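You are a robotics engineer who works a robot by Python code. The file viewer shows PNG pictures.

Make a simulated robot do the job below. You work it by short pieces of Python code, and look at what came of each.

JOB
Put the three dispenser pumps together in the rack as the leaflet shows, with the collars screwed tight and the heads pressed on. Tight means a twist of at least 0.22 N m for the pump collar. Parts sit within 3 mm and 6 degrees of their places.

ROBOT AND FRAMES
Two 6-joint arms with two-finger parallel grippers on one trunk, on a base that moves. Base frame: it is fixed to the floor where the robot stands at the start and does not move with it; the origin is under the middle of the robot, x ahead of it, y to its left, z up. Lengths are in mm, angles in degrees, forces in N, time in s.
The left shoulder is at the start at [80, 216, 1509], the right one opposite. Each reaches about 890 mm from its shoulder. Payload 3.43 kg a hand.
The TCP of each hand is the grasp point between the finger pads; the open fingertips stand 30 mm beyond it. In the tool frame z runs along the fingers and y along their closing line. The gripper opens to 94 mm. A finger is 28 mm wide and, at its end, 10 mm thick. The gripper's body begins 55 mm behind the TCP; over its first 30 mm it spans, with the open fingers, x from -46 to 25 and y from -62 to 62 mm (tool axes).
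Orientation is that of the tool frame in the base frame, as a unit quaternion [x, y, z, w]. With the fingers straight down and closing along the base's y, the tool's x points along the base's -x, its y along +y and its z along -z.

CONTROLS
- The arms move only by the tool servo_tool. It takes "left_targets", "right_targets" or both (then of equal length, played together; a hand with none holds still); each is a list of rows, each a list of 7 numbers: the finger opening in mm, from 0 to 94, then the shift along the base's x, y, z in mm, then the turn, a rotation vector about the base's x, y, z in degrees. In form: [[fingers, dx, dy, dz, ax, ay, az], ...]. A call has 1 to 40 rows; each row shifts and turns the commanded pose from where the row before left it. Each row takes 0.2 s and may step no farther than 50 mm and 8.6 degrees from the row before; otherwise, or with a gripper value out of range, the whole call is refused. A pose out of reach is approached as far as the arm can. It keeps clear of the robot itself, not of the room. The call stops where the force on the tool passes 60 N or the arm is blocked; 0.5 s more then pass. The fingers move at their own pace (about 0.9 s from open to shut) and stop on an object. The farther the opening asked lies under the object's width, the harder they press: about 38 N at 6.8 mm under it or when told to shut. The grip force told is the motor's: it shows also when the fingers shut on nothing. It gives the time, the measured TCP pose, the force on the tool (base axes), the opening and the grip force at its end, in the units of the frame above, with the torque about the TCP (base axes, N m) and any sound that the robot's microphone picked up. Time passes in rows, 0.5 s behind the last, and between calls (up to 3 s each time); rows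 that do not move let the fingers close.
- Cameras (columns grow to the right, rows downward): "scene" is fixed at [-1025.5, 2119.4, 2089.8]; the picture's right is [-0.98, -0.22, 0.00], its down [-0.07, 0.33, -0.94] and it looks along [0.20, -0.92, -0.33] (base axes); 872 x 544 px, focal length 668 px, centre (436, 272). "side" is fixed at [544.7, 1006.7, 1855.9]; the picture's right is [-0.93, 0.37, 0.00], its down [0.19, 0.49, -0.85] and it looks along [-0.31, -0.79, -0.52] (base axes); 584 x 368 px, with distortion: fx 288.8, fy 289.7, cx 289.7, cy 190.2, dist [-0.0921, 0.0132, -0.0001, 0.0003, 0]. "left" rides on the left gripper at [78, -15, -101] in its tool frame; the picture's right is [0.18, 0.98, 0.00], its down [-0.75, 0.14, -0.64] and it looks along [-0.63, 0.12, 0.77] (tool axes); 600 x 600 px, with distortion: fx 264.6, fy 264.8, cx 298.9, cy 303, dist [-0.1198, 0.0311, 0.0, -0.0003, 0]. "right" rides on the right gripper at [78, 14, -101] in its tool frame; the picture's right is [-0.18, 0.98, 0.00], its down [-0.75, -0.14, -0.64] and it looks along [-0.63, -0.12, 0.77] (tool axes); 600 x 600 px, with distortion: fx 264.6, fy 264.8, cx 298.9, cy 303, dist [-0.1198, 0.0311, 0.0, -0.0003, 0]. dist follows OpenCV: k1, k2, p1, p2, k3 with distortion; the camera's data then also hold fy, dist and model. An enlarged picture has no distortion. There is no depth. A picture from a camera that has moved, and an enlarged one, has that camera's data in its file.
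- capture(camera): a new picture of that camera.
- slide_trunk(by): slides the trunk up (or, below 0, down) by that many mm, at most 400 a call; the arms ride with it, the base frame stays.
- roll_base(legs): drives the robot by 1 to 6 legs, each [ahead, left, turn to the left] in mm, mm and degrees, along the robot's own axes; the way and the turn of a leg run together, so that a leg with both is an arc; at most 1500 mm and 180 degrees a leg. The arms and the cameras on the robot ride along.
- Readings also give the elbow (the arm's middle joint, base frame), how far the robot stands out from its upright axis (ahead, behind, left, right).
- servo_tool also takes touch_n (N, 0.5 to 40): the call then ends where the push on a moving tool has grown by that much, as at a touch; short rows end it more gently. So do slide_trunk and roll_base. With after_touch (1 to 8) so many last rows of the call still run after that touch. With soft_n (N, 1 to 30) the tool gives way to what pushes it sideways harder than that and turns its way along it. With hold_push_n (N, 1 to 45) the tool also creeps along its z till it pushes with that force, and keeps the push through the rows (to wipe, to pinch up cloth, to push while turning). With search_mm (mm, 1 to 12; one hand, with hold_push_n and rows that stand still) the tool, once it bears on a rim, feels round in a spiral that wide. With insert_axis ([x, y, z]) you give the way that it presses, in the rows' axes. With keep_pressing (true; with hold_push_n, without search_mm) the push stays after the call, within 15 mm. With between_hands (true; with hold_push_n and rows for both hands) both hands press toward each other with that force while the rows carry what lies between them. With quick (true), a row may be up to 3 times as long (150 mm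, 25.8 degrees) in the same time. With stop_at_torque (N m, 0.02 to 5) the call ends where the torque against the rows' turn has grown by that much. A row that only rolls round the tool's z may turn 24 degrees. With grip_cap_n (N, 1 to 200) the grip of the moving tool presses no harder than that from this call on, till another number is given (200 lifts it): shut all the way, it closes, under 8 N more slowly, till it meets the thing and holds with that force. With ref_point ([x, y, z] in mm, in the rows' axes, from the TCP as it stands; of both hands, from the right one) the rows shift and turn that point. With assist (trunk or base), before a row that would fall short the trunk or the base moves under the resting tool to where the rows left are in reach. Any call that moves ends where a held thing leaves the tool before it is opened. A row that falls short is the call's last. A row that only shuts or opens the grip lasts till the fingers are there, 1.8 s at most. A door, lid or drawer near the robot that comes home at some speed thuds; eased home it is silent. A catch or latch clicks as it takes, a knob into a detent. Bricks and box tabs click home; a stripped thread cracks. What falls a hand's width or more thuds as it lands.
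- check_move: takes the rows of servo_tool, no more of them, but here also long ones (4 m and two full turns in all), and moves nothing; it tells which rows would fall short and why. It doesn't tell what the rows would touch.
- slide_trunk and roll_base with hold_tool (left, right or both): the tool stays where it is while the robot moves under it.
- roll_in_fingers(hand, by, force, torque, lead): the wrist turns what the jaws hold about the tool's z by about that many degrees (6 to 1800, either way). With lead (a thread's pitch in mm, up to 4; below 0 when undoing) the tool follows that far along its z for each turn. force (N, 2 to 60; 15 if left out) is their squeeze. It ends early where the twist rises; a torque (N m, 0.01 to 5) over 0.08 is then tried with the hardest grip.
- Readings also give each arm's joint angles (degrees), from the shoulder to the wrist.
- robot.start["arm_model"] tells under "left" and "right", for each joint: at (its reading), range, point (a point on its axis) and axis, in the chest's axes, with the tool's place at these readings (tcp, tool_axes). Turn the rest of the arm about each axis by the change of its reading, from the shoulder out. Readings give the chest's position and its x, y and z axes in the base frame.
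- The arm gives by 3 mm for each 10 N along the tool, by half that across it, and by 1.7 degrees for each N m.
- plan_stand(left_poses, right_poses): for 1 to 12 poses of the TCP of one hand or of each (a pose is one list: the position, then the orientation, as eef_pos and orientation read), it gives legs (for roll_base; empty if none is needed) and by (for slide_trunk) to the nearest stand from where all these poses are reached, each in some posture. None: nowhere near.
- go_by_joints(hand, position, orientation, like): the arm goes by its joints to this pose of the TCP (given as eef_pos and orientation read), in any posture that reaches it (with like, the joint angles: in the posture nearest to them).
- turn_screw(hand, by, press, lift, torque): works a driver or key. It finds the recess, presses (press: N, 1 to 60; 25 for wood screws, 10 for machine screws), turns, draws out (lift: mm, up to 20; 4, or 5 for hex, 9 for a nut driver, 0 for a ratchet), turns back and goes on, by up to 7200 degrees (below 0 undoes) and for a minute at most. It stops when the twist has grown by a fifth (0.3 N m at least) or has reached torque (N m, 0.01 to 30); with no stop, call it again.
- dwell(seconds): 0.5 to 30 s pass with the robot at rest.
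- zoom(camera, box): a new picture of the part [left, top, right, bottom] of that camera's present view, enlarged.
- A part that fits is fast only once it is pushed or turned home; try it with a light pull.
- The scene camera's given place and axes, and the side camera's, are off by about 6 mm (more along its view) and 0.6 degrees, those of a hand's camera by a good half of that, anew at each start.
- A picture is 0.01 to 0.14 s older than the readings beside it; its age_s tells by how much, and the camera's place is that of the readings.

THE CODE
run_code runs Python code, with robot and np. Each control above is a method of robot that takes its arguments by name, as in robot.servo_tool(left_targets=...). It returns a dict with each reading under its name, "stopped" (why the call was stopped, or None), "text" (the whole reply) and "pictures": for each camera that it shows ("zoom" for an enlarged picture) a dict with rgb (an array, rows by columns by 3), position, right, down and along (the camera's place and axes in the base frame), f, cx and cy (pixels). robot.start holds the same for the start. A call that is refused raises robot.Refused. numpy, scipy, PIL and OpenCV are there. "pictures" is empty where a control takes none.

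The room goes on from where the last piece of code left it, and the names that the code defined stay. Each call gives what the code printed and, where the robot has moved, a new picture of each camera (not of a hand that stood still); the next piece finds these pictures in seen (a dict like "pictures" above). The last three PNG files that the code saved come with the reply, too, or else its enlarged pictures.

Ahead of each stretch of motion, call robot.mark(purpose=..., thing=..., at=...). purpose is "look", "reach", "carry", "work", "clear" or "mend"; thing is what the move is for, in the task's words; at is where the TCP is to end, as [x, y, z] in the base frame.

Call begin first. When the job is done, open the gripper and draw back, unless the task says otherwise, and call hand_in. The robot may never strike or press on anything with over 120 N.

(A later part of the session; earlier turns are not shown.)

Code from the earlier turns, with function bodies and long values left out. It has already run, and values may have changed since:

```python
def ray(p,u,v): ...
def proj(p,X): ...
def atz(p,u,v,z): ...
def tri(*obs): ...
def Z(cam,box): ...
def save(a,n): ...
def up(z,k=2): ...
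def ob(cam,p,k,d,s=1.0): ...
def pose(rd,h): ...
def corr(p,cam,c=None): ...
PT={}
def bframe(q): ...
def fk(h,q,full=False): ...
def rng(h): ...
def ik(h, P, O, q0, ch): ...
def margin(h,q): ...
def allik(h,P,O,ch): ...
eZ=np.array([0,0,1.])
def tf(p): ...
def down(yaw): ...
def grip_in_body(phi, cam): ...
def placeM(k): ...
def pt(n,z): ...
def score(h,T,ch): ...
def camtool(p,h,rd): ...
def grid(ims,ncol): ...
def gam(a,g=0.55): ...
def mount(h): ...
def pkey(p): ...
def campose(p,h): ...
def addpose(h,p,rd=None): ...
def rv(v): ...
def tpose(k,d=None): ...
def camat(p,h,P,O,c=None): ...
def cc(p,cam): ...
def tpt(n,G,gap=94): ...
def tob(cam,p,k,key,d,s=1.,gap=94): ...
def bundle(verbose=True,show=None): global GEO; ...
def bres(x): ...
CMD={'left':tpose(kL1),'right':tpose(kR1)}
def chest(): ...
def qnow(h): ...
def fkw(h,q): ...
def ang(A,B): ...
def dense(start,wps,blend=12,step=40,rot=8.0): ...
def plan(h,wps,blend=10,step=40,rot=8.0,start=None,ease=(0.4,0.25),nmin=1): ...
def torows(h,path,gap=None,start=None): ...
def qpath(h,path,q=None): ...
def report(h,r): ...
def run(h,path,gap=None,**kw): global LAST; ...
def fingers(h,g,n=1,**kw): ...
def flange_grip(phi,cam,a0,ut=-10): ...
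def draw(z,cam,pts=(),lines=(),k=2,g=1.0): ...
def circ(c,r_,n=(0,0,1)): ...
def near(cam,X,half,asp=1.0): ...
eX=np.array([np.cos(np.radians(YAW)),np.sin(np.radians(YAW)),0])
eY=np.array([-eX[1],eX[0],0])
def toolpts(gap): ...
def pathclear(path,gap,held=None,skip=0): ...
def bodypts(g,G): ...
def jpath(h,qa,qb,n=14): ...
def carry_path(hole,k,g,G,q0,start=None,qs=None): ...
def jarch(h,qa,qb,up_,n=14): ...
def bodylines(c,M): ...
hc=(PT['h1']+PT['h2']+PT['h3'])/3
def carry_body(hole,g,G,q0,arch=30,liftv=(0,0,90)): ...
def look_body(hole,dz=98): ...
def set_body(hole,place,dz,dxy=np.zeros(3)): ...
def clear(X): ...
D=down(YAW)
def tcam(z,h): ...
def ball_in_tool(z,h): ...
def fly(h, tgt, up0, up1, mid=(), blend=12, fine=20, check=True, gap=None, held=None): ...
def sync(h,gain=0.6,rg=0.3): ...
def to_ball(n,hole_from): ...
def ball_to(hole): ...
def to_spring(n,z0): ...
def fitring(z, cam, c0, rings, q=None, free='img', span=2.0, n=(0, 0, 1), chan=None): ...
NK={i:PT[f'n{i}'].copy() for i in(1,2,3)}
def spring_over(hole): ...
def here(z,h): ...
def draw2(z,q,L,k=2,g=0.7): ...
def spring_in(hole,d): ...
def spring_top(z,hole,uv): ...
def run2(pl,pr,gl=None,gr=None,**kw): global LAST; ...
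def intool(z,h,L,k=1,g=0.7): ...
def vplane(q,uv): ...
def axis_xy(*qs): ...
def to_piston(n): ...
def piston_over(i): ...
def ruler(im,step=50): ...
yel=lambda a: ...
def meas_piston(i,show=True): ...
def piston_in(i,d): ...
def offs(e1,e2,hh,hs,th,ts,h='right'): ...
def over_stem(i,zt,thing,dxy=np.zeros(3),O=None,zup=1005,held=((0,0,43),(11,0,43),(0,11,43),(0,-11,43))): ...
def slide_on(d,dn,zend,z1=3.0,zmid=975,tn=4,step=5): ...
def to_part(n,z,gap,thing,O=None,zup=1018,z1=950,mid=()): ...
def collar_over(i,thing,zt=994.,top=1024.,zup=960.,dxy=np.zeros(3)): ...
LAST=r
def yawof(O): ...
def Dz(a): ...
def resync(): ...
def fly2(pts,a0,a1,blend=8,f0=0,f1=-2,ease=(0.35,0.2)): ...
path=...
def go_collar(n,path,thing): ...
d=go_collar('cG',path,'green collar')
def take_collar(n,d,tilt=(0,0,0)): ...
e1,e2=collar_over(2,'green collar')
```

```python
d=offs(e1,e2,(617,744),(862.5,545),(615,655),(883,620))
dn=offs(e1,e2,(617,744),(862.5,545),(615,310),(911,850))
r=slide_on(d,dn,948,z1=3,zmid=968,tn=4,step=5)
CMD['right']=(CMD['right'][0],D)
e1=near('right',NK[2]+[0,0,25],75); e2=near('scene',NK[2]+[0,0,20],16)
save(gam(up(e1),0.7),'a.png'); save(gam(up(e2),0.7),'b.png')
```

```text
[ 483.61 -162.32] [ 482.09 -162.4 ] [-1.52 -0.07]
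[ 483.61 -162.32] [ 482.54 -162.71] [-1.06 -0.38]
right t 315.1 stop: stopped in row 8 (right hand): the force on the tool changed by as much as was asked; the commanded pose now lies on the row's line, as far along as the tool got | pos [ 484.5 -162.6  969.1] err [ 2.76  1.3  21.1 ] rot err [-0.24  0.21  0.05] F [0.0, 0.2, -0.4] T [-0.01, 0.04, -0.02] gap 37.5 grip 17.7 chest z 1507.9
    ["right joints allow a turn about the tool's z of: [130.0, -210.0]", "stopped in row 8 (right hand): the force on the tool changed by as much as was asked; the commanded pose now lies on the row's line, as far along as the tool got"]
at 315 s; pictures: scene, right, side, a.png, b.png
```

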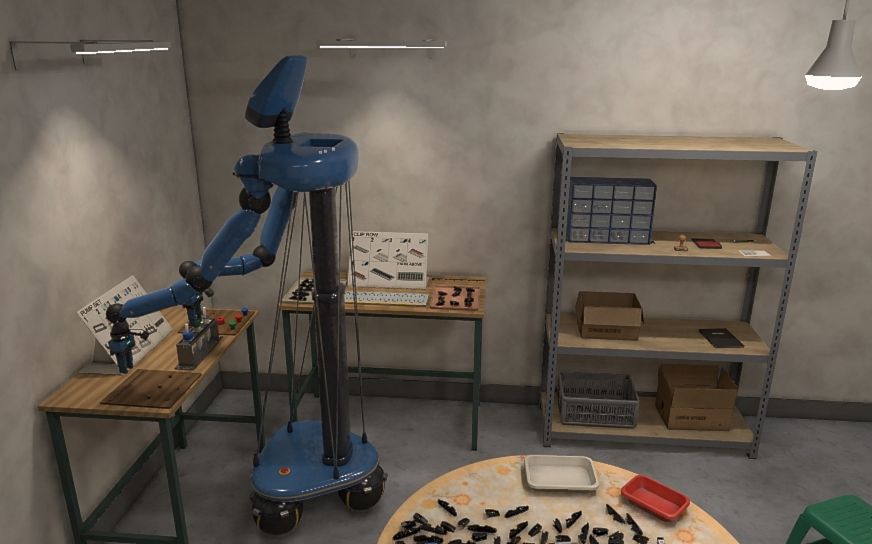

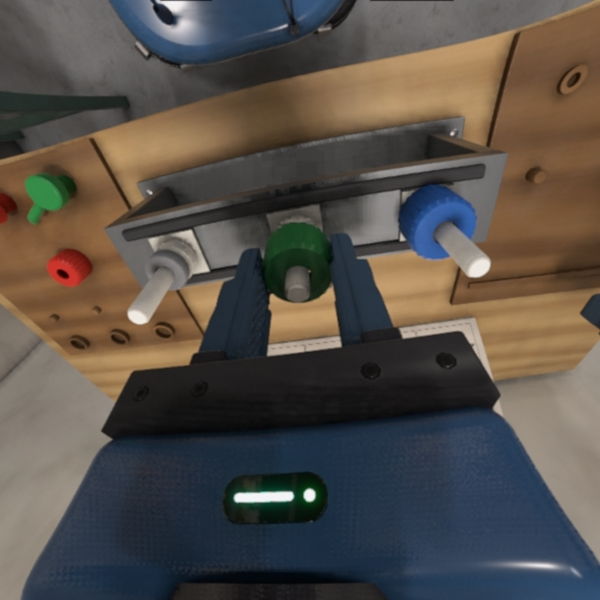

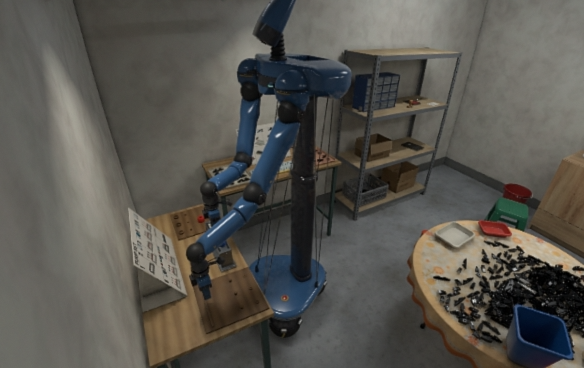

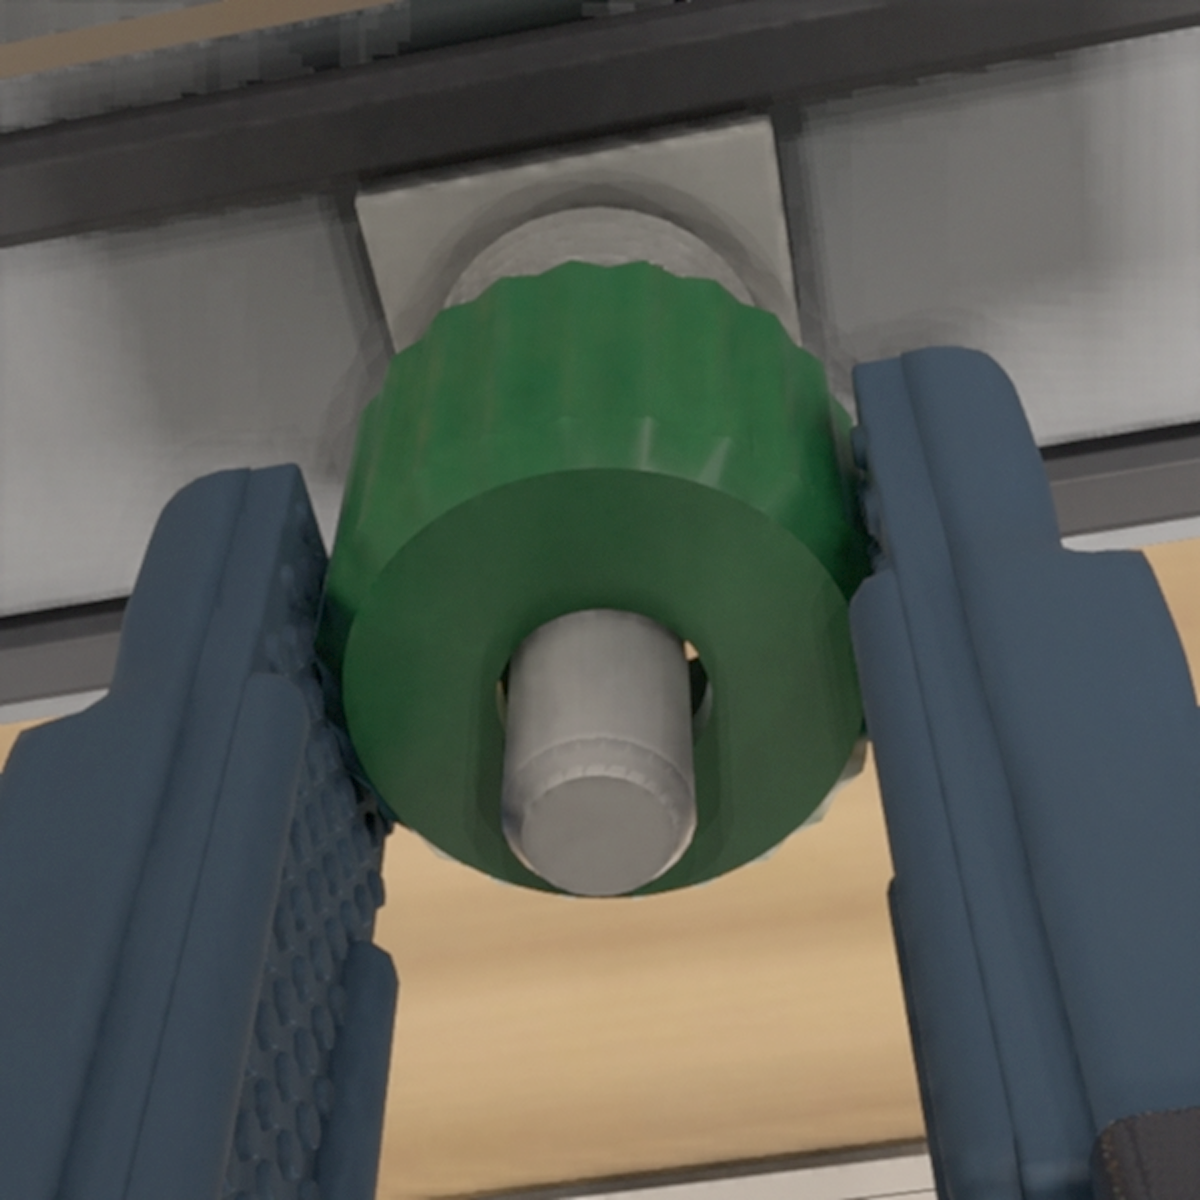

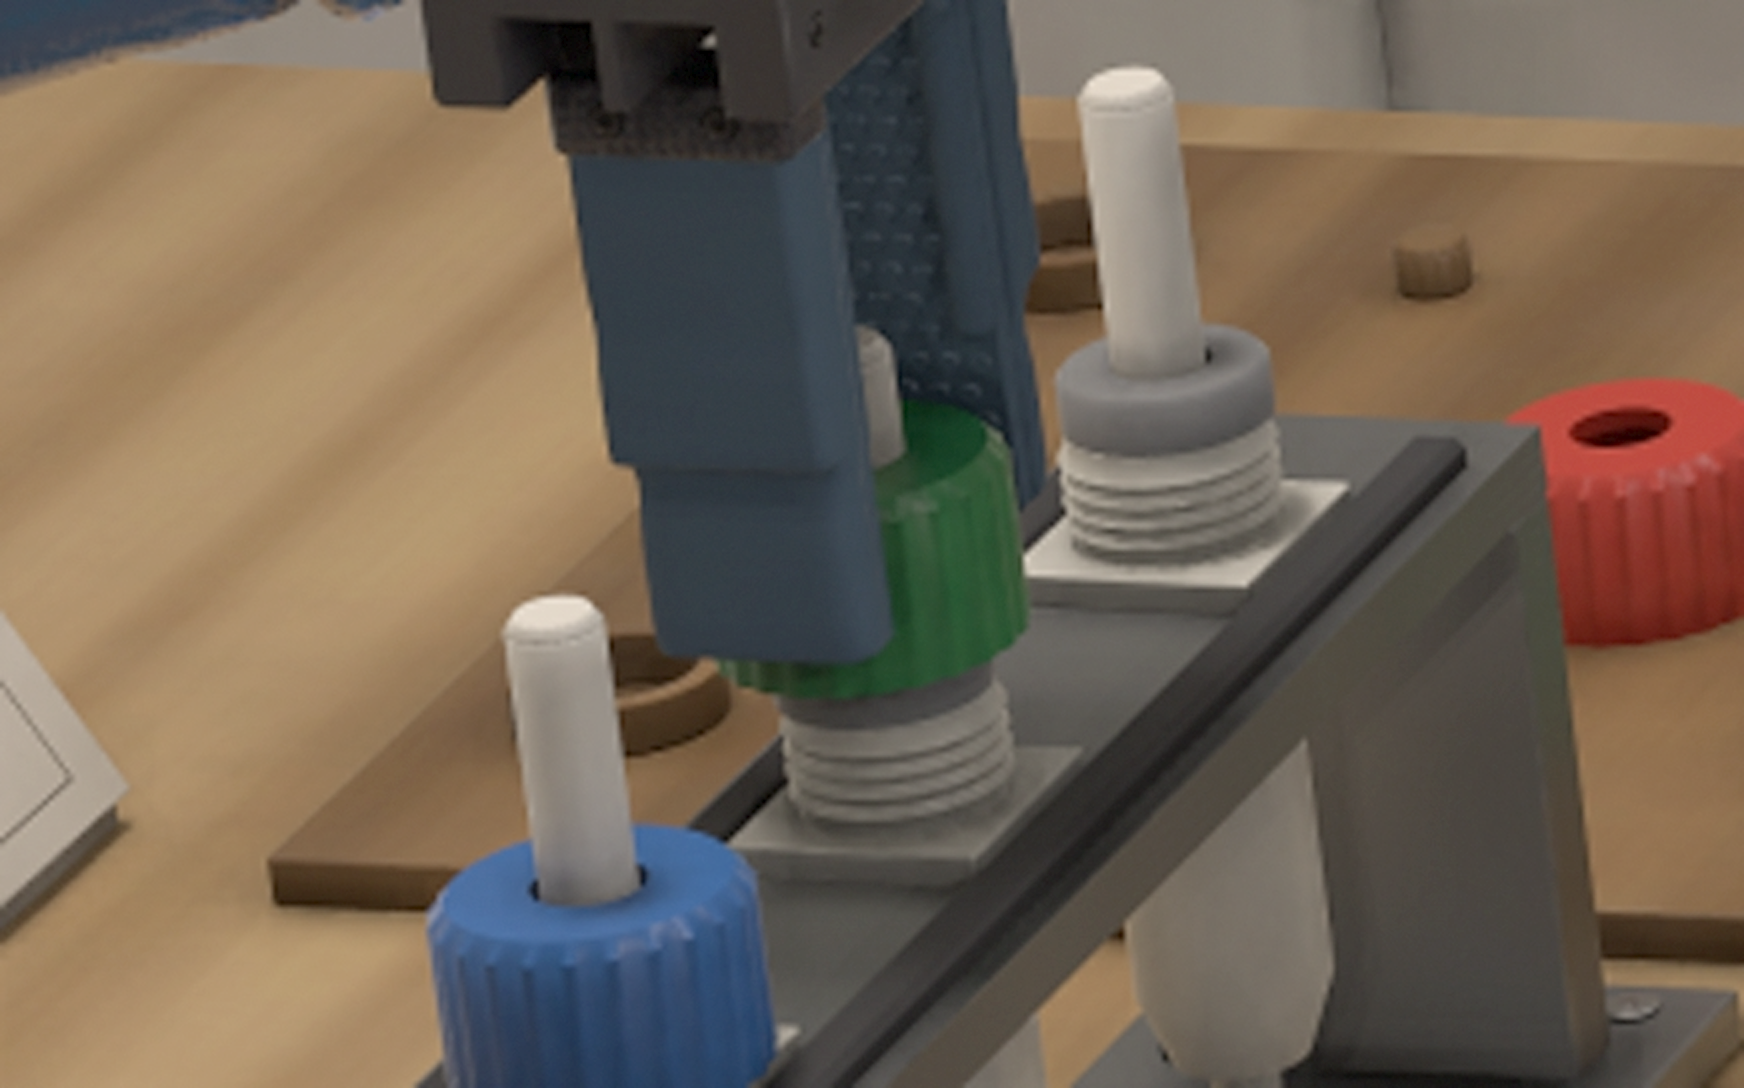

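```python
dn=offs(e1,e2,(604,698),(872.5,635),(598,350),(898,770))
P,O=CMD['right']; dd=dn*1.15
r=run('right',[(P+dd+0.3*eZ,O),(P+dd-2*eZ,O),(P+dd-6*eZ,O),(P+dd-11*eZ,O),(P+dd-16*eZ,O),(P+dd-20*eZ,O)],touch_n=4)
CMD['right']=(CMD['right'][0],D)
e1=near('right',NK[2]+[0,0,25],75); e2=near('scene',NK[2]+[0,0,20],16)
save(gam(up(e1),0.7),'a.png'); save(gam(up(e2),0.7),'b.png')
```

```text
[ 484.2 -163.3] [ 483.48 -163.98] [-0.72 -0.68]
right t 316.8 stop: stopped in row 6 (right hand): the force on the tool changed by as much as was asked; the commanded pose now lies on the row's line, as far along as the tool got | pos [ 483.8 -163.2  956. ] err [0.13 0.19 6.9 ] rot err [-0.24  0.1   0.05] F [-0.3, -0.7, 1.3] T [0.01, -0.03, 0.0] gap 37.3 grip 18.3 chest z 1507.9
    ["right joints allow a turn about the tool's z of: [130.0, -210.0]", "stopped in row 6 (right hand): the force on the tool changed by as much as was asked; the commanded pose now lies on the row's line, as far along as the tool got"]
at 317 s; pictures: scene, right, side, a.png, b.png
```

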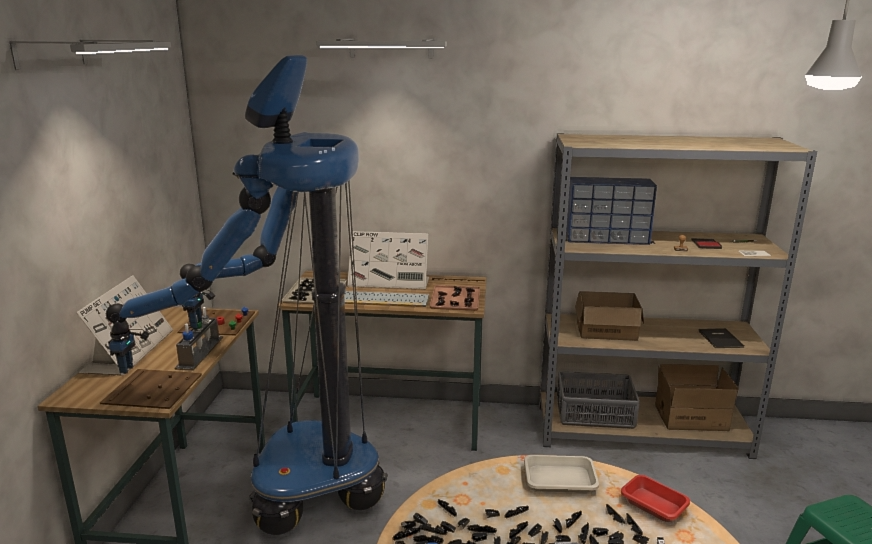

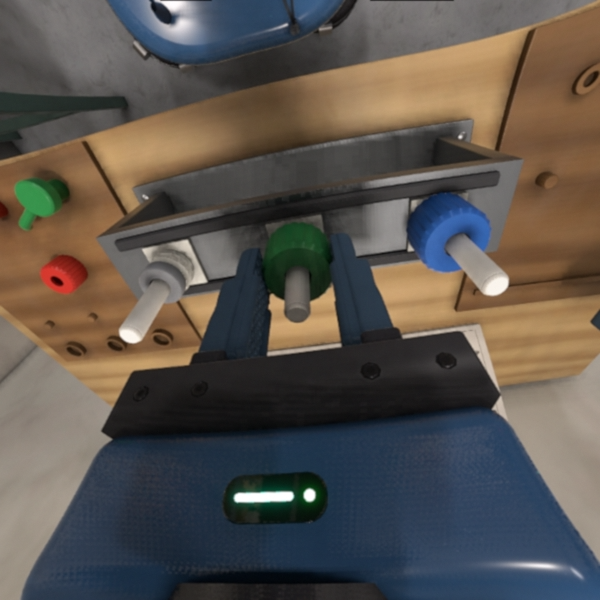

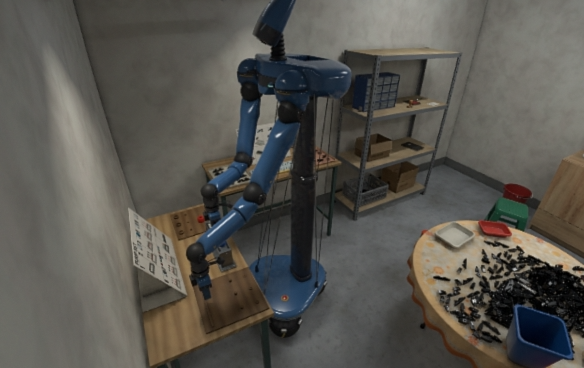

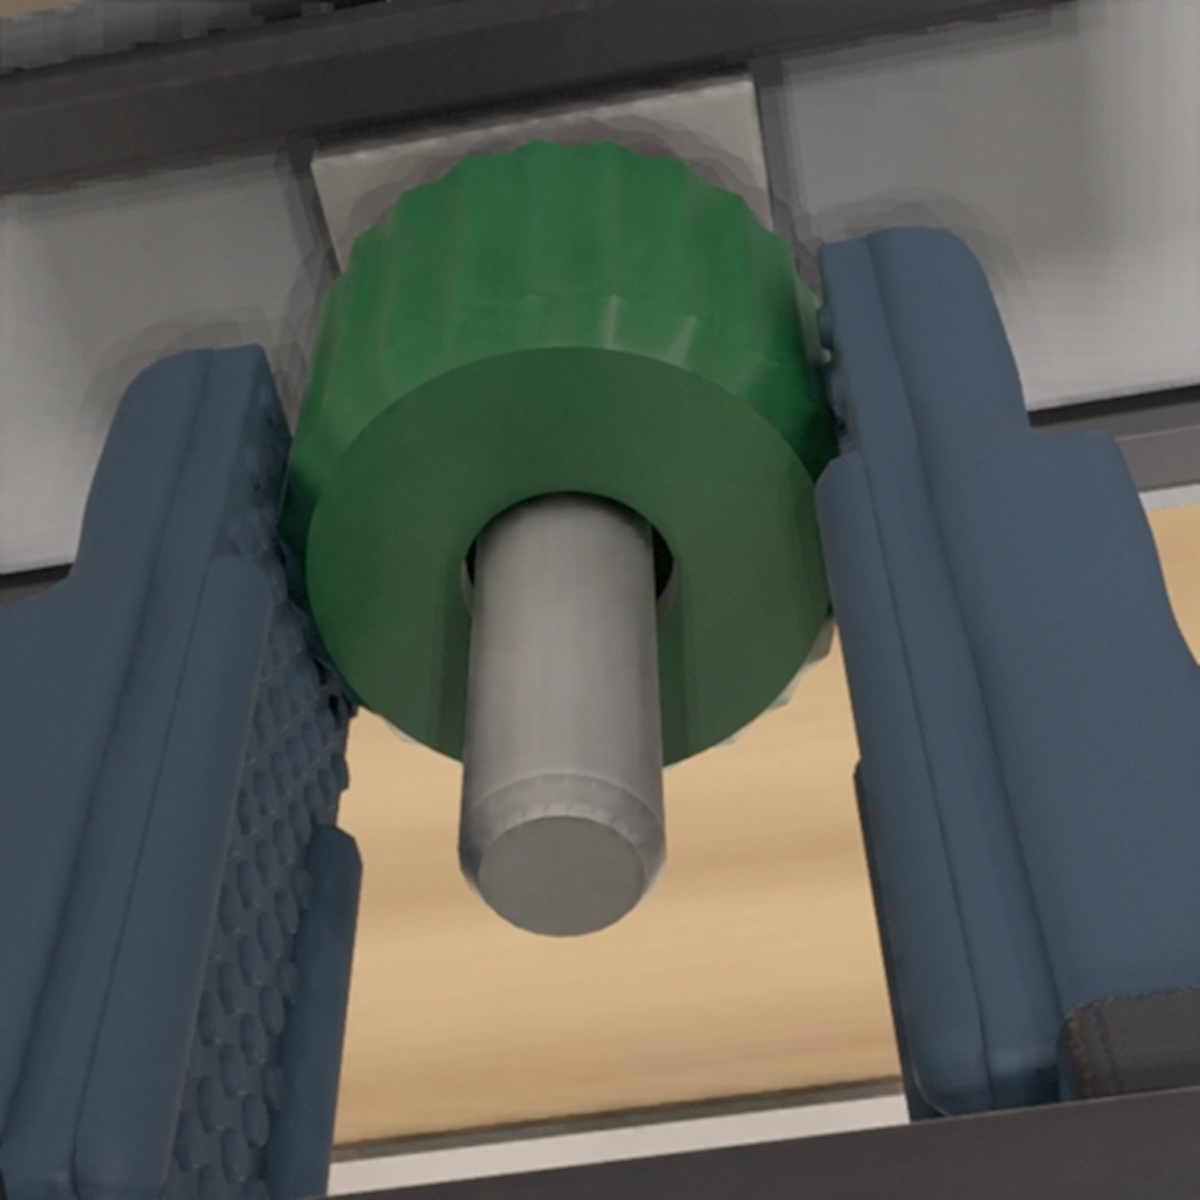

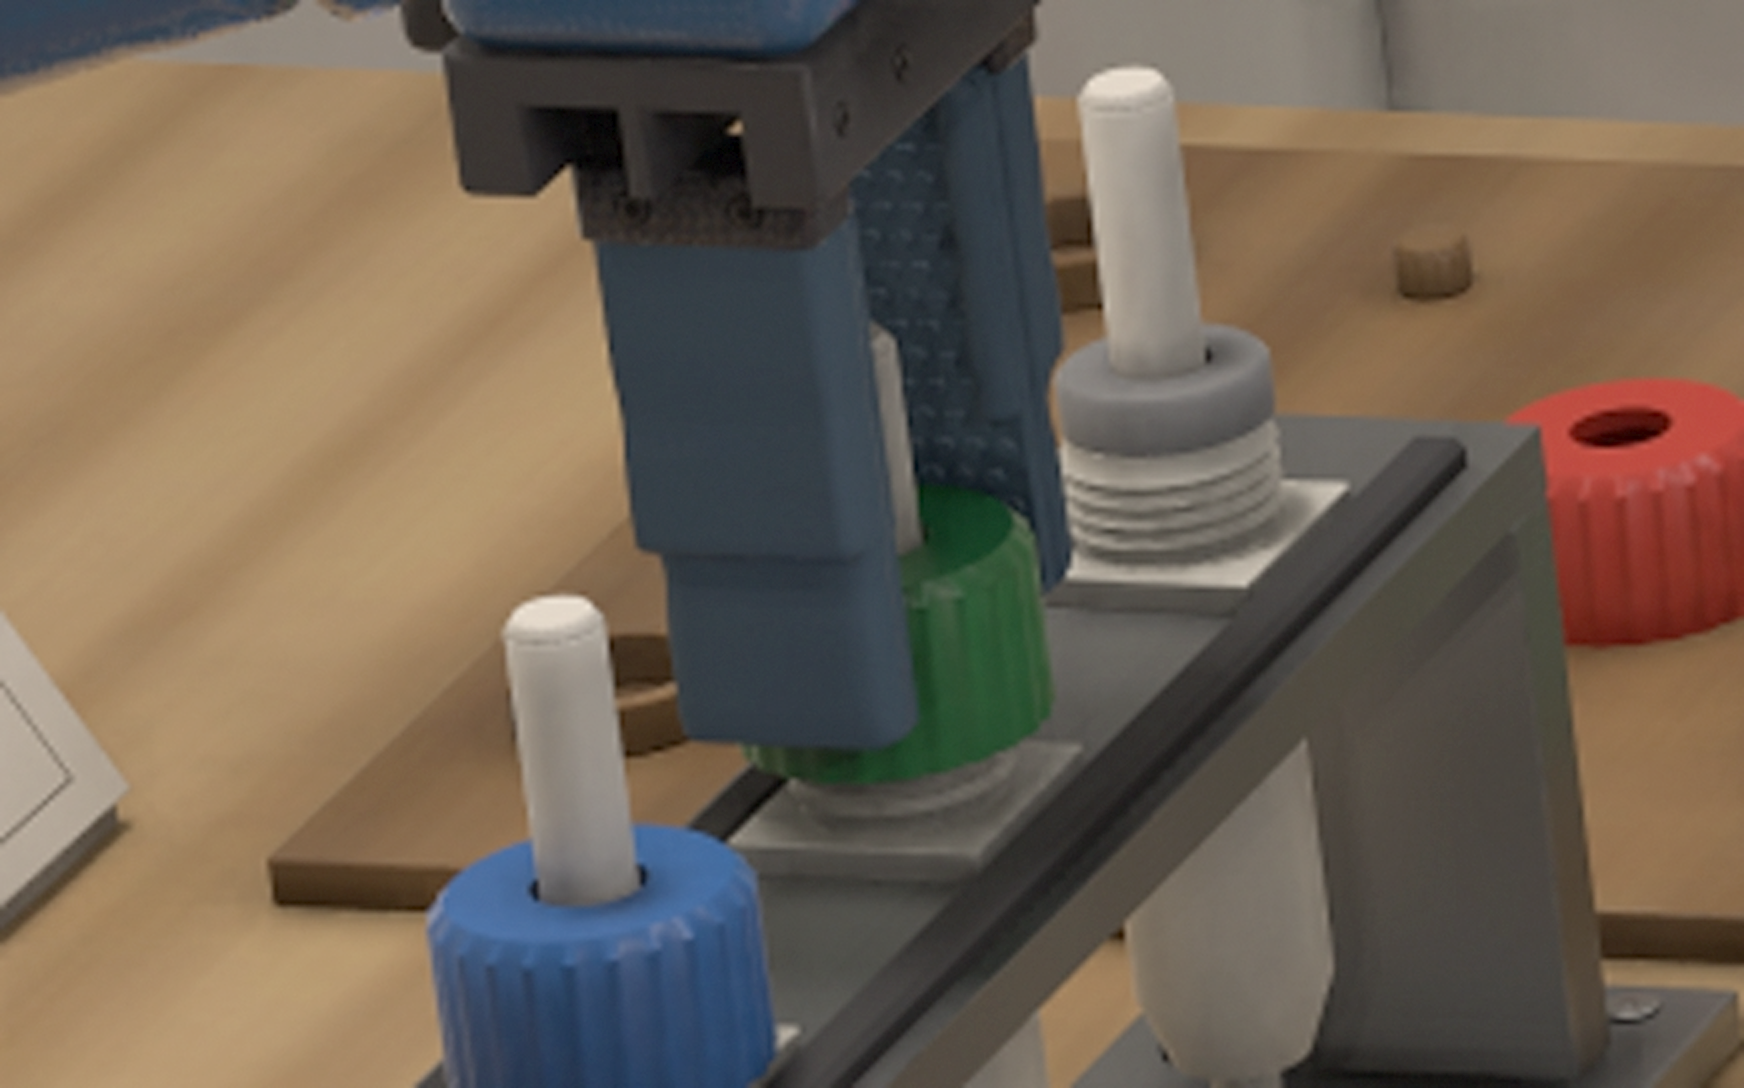

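```python
def screw(i,thing,by=1450):
    global LAST
    robot.mark(purpose='work',thing=f'screw the {thing} tight',at=[float(NK[i][0]),float(NK[i][1]),947.])
    r=robot.roll_in_fingers(hand='right',by=by,force=15,torque=0.3,lead=3); LAST=r
    print('\n'.join(l for l in r['text'].split('\n') if not l.startswith(('left','chest','trunk','robot','stands'))))
    e2=near('scene',NK[i]+[0,0,20],16); e1=near('right',NK[i]+[0,0,20],75)
    save(gam(up(e1),0.7),'a.png'); save(draw2(e2,cc(e2,'scene'),[circ(np.r_[NK[i][:2],908.],19.3)[:],circ(np.r_[NK[i][:2],971.],4.7)]),'b.png')
    resync()
screw(2,'green collar')
```

```text
time_s: 378.0
right_eef_pos: [482.6, -163.6, 948.3]
right_orientation: [0.788, 0.616, -0.003, -0.005]
right_ft_force: [-0.9, 0.3, -0.2]
right_mean force: [0.04, -0.17, 0.22]
right_torque: [0.02, -0.02, 0.0]
right_finger_gap: 57.6
right_grip_force: 0.1
right_joint angles: [-40.0, 16.8, 0.0, 76.5, 0.6, -93.5, 151.1]
right_elbow: [264.5, -400.8, 1170.8]
fingers rolled: 1010.0
strokes: 7
resync [ 482.6 -163.6  948.3] -110.91724152658588 [ 0.24  0.62 -0.  ]
at 378 s; pictures: scene, right, side, a.png, b.png
```

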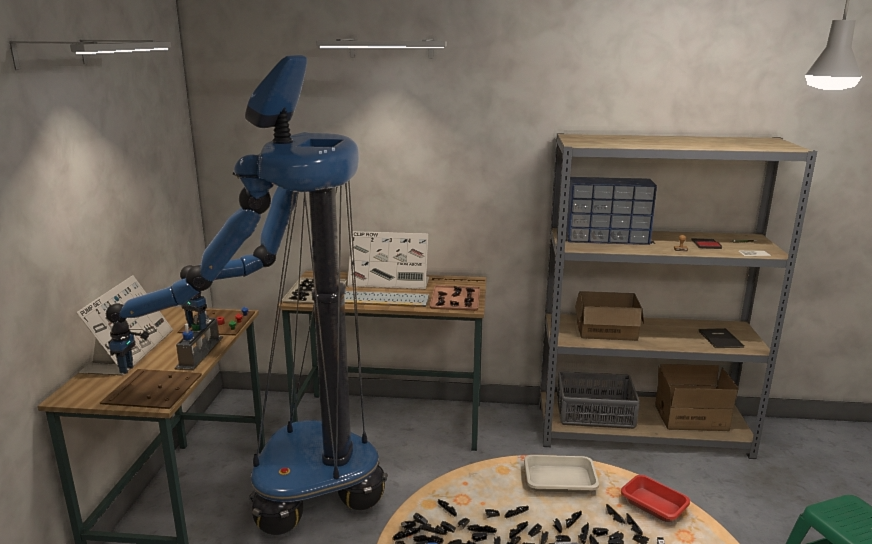

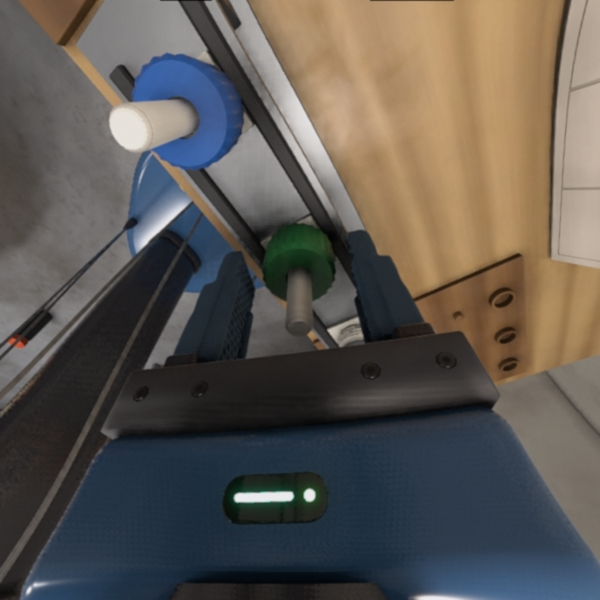

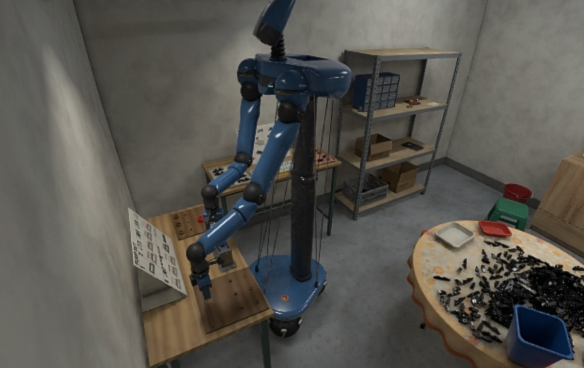

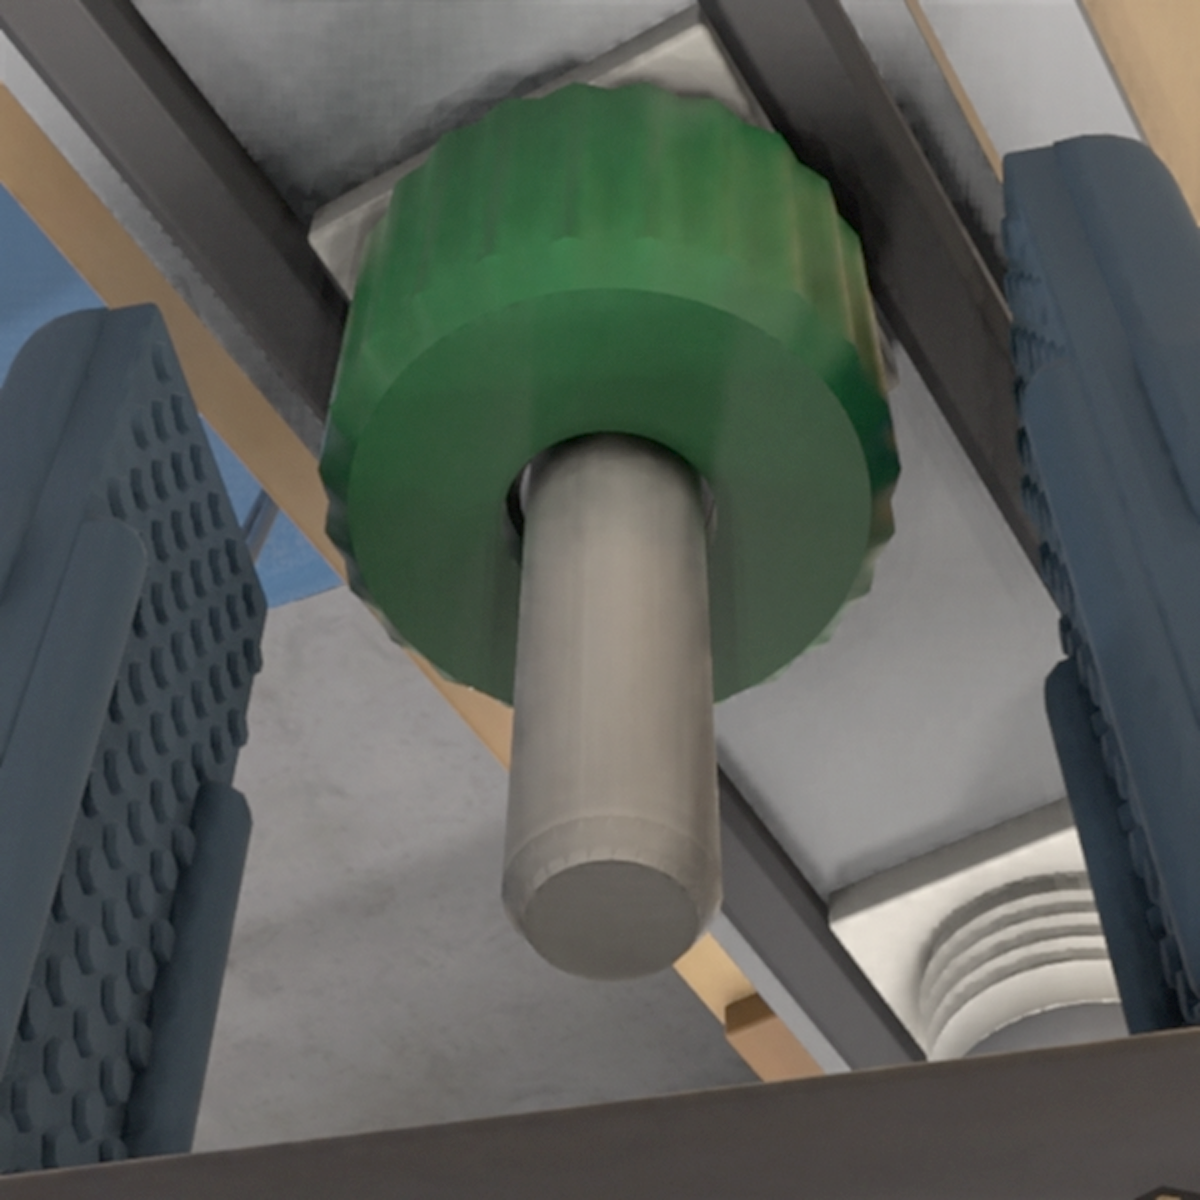

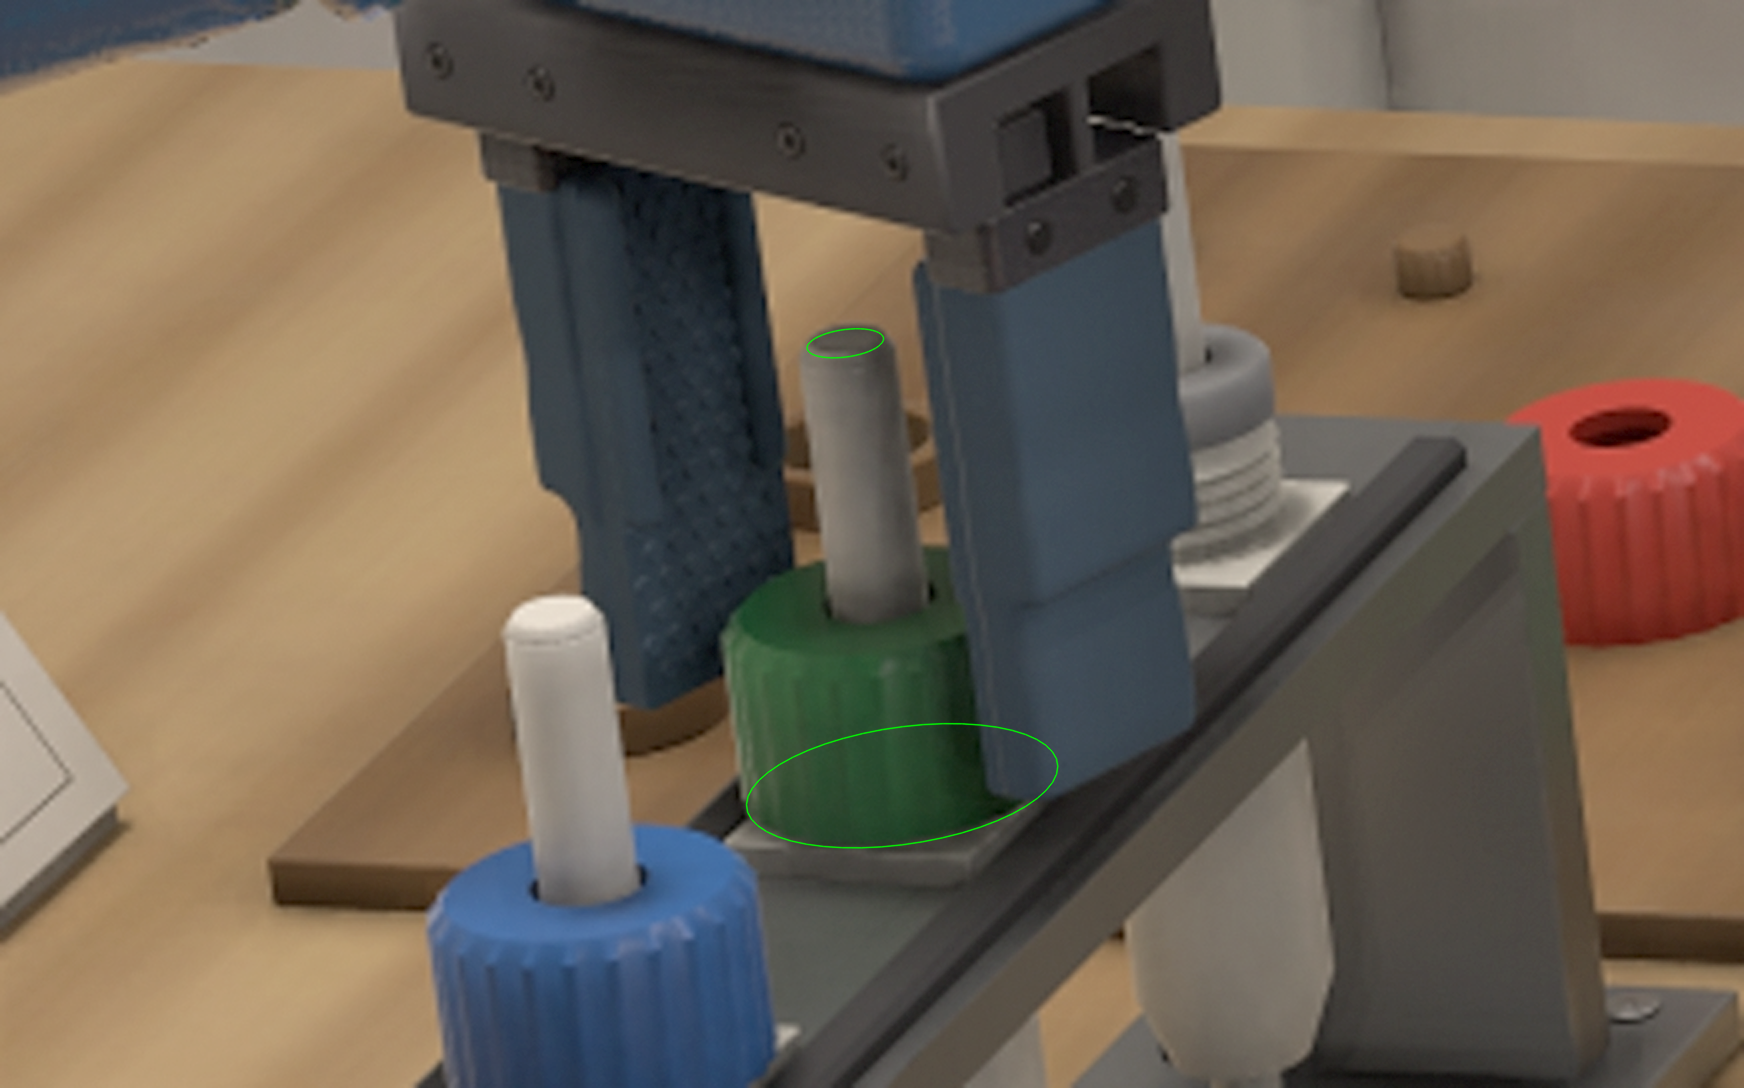

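```python
screw(2,'green collar',by=420)
```

```text
time_s: 402.9
right_eef_pos: [482.8, -162.2, 947.0]
right_orientation: [-0.019, 1.0, 0.001, -0.006]
right_ft_force: [0.1, -0.5, -0.7]
right_mean force: [0.15, 0.19, 0.4]
right_torque: [0.01, -0.01, 0.01]
right_finger_gap: 58.0
right_grip_force: 0.0
right_joint angles: [-40.1, 17.1, 0.0, 75.9, 0.5, -93.4, 45.2]
right_elbow: [266.4, -396.6, 1175.4]
fingers rolled: 104.0
strokes: 3
stopped: the twist at the wrist rose to the torque asked for
resync [ 482.8 -162.2  947. ] -4.772963457929238 [ 0.1   0.69 -0.  ]
at 403 s; pictures: scene, right, side, a.png, b.png
```

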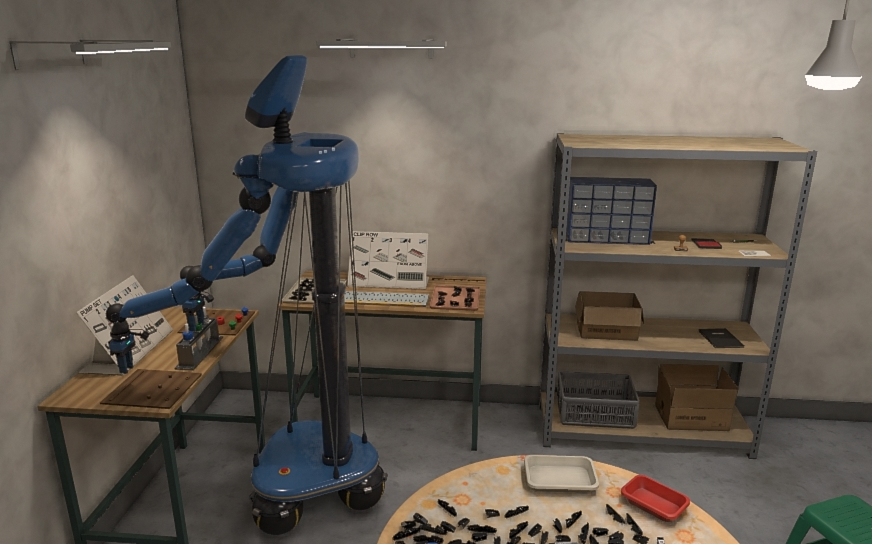

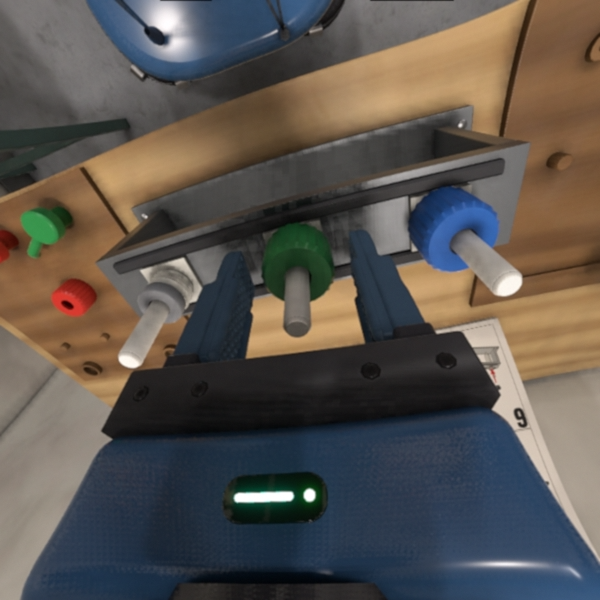

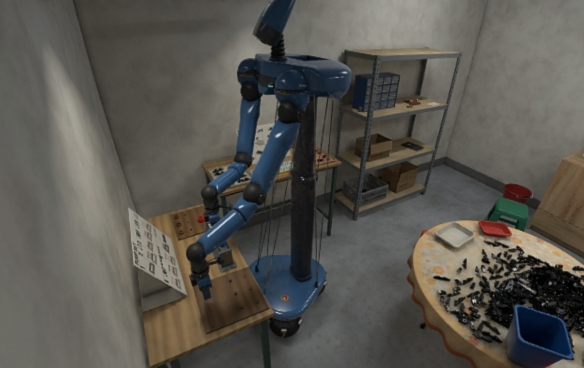

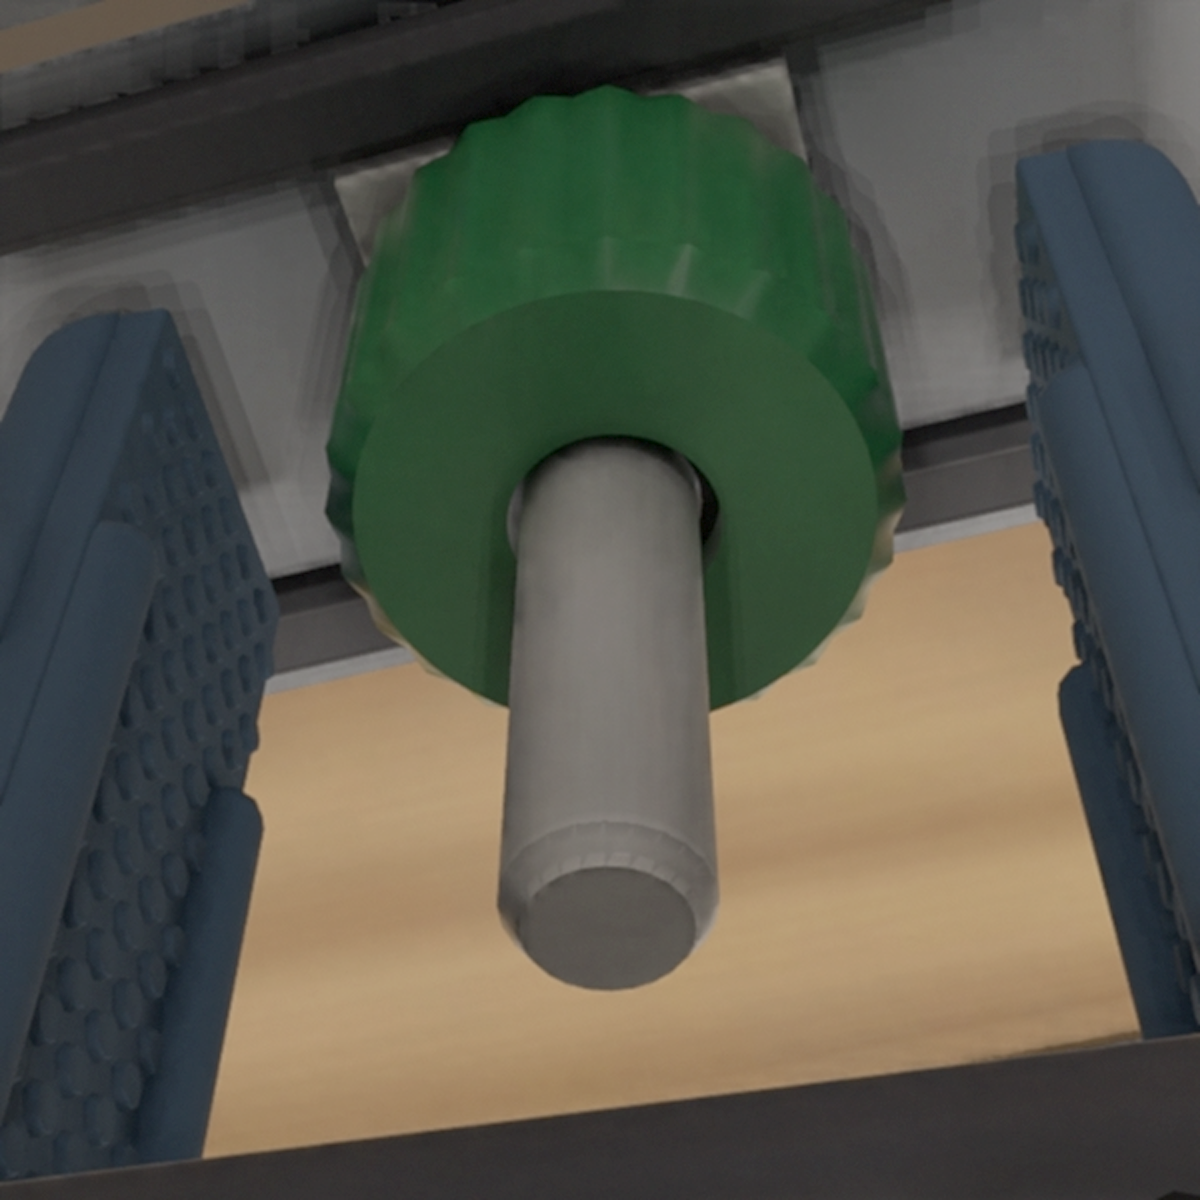

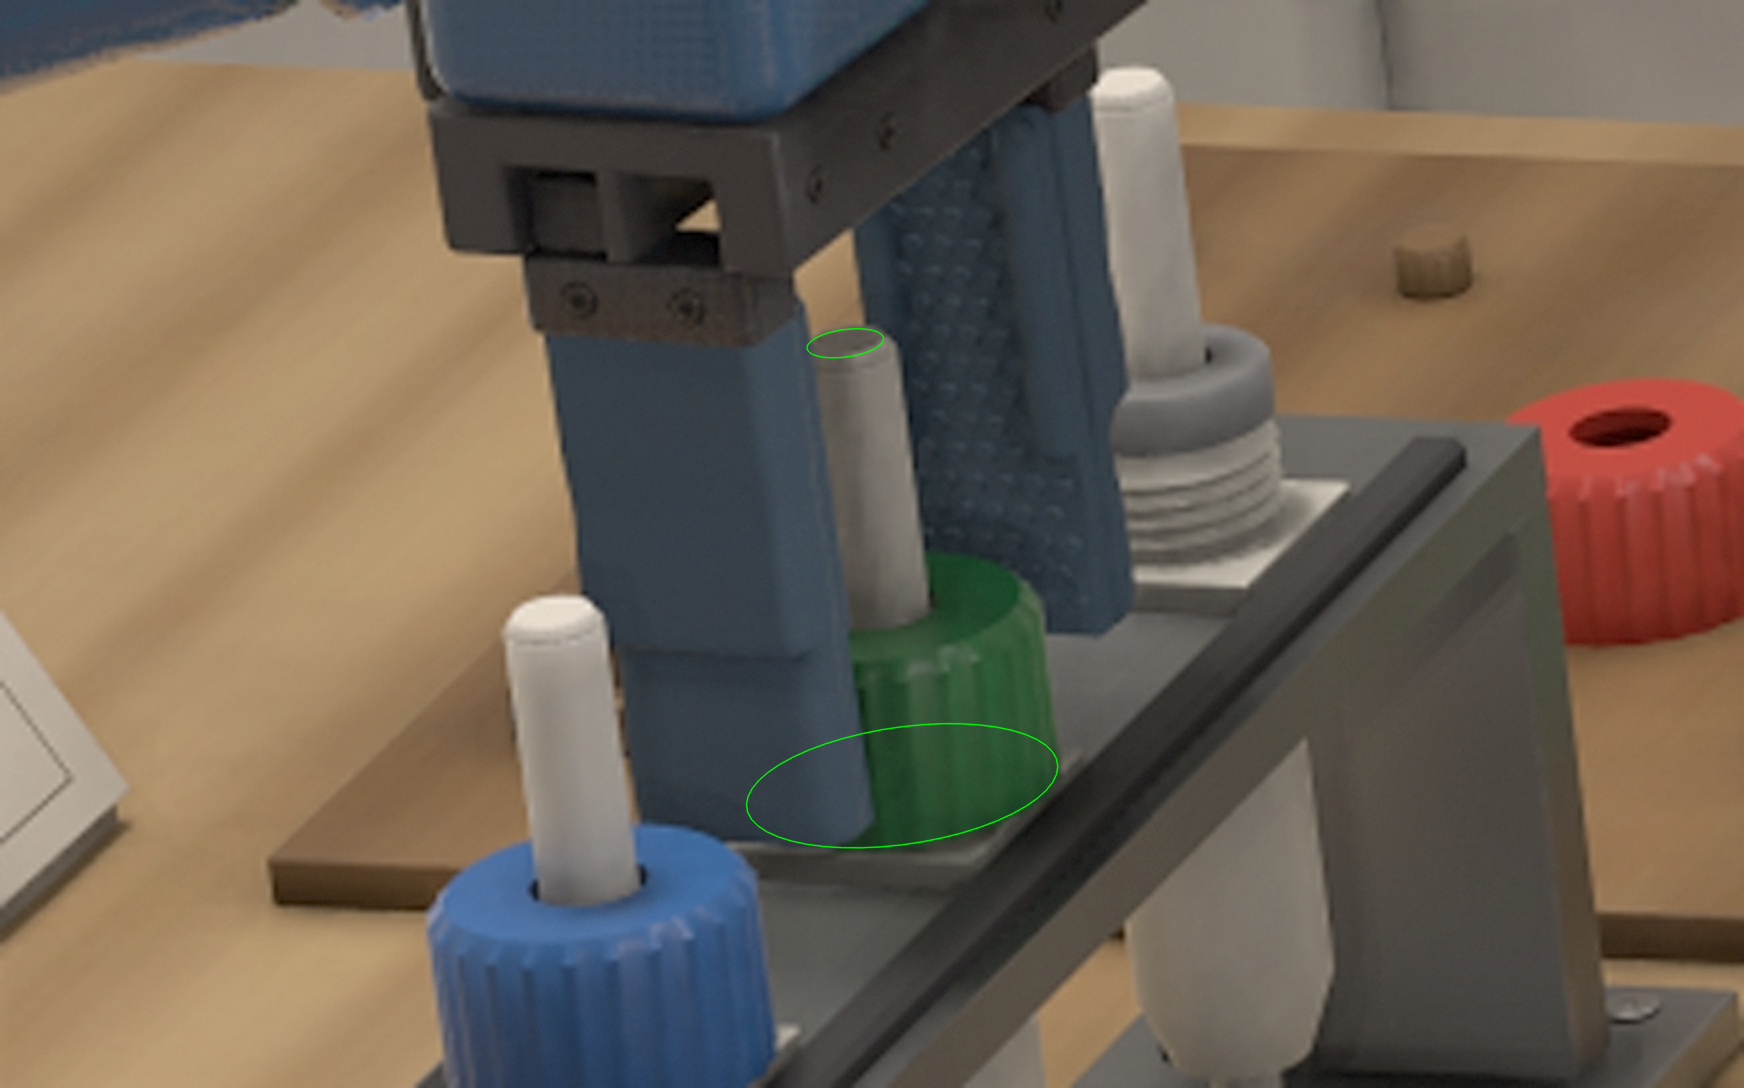

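```python
a0=yawof(CMD['right'][1]); P0=CMD['right'][0]
CMD['right']=(P0,rv(np.array([0.05,0.6,0]))@CMD['right'][1]); n='cR'
path=fly2([np.r_[P0[:2],1018],np.r_[(hc+50*eX-70*eY)[:2],1018],np.r_[(hc+55*eX-175*eY)[:2],1003],np.r_[PT[n][:2],925],np.r_[PT[n][:2],847]],a0,0)
pc=pathclear(path[:-3],58,skip=3); print(np.array([p for p,o in path[:5]])-P0,pc); assert min(v[0] for v in pc.values())>=5
d=go_collar('cR',path,'red collar')
```

```text
15 rows; margin 9.2 every row is in reach
[[ -0.     0.    13.64]
 [  0.    -0.    40.91]
 [  9.21 -10.37  70.86]
 [ 35.08 -39.5   71.  ]
 [ 57.89 -70.64  70.02]] {'table': (57, 11), 'rack': (57, 8), 'top1': (72, 3), 'top2': (12, 3), 'top3': (12, 3), 'leaf': (192, 11)}
right t 406.3 stop: None | pos [ 543.5 -441.6  846.3] err [ 0.69 -0.54 -0.7 ] rot err [ 0.01 -0.23  0.27] F [0.0, 0.6, -0.4] T [-0.02, 0.0, -0.03] gap 53.8 grip 0.0 chest z 1507.9
    ["right joints allow a turn about the tool's z of: [170.0, -170.0]"]
   sync [ 0.53 -0.59 -0.92] [ 0.01 -0.07  0.26]
[ 543.01 -440.58  833.85] [0.04 0.66 0.  ] 0.40957286585941705
at 406 s; pictures: scene, right, side, a.png
```

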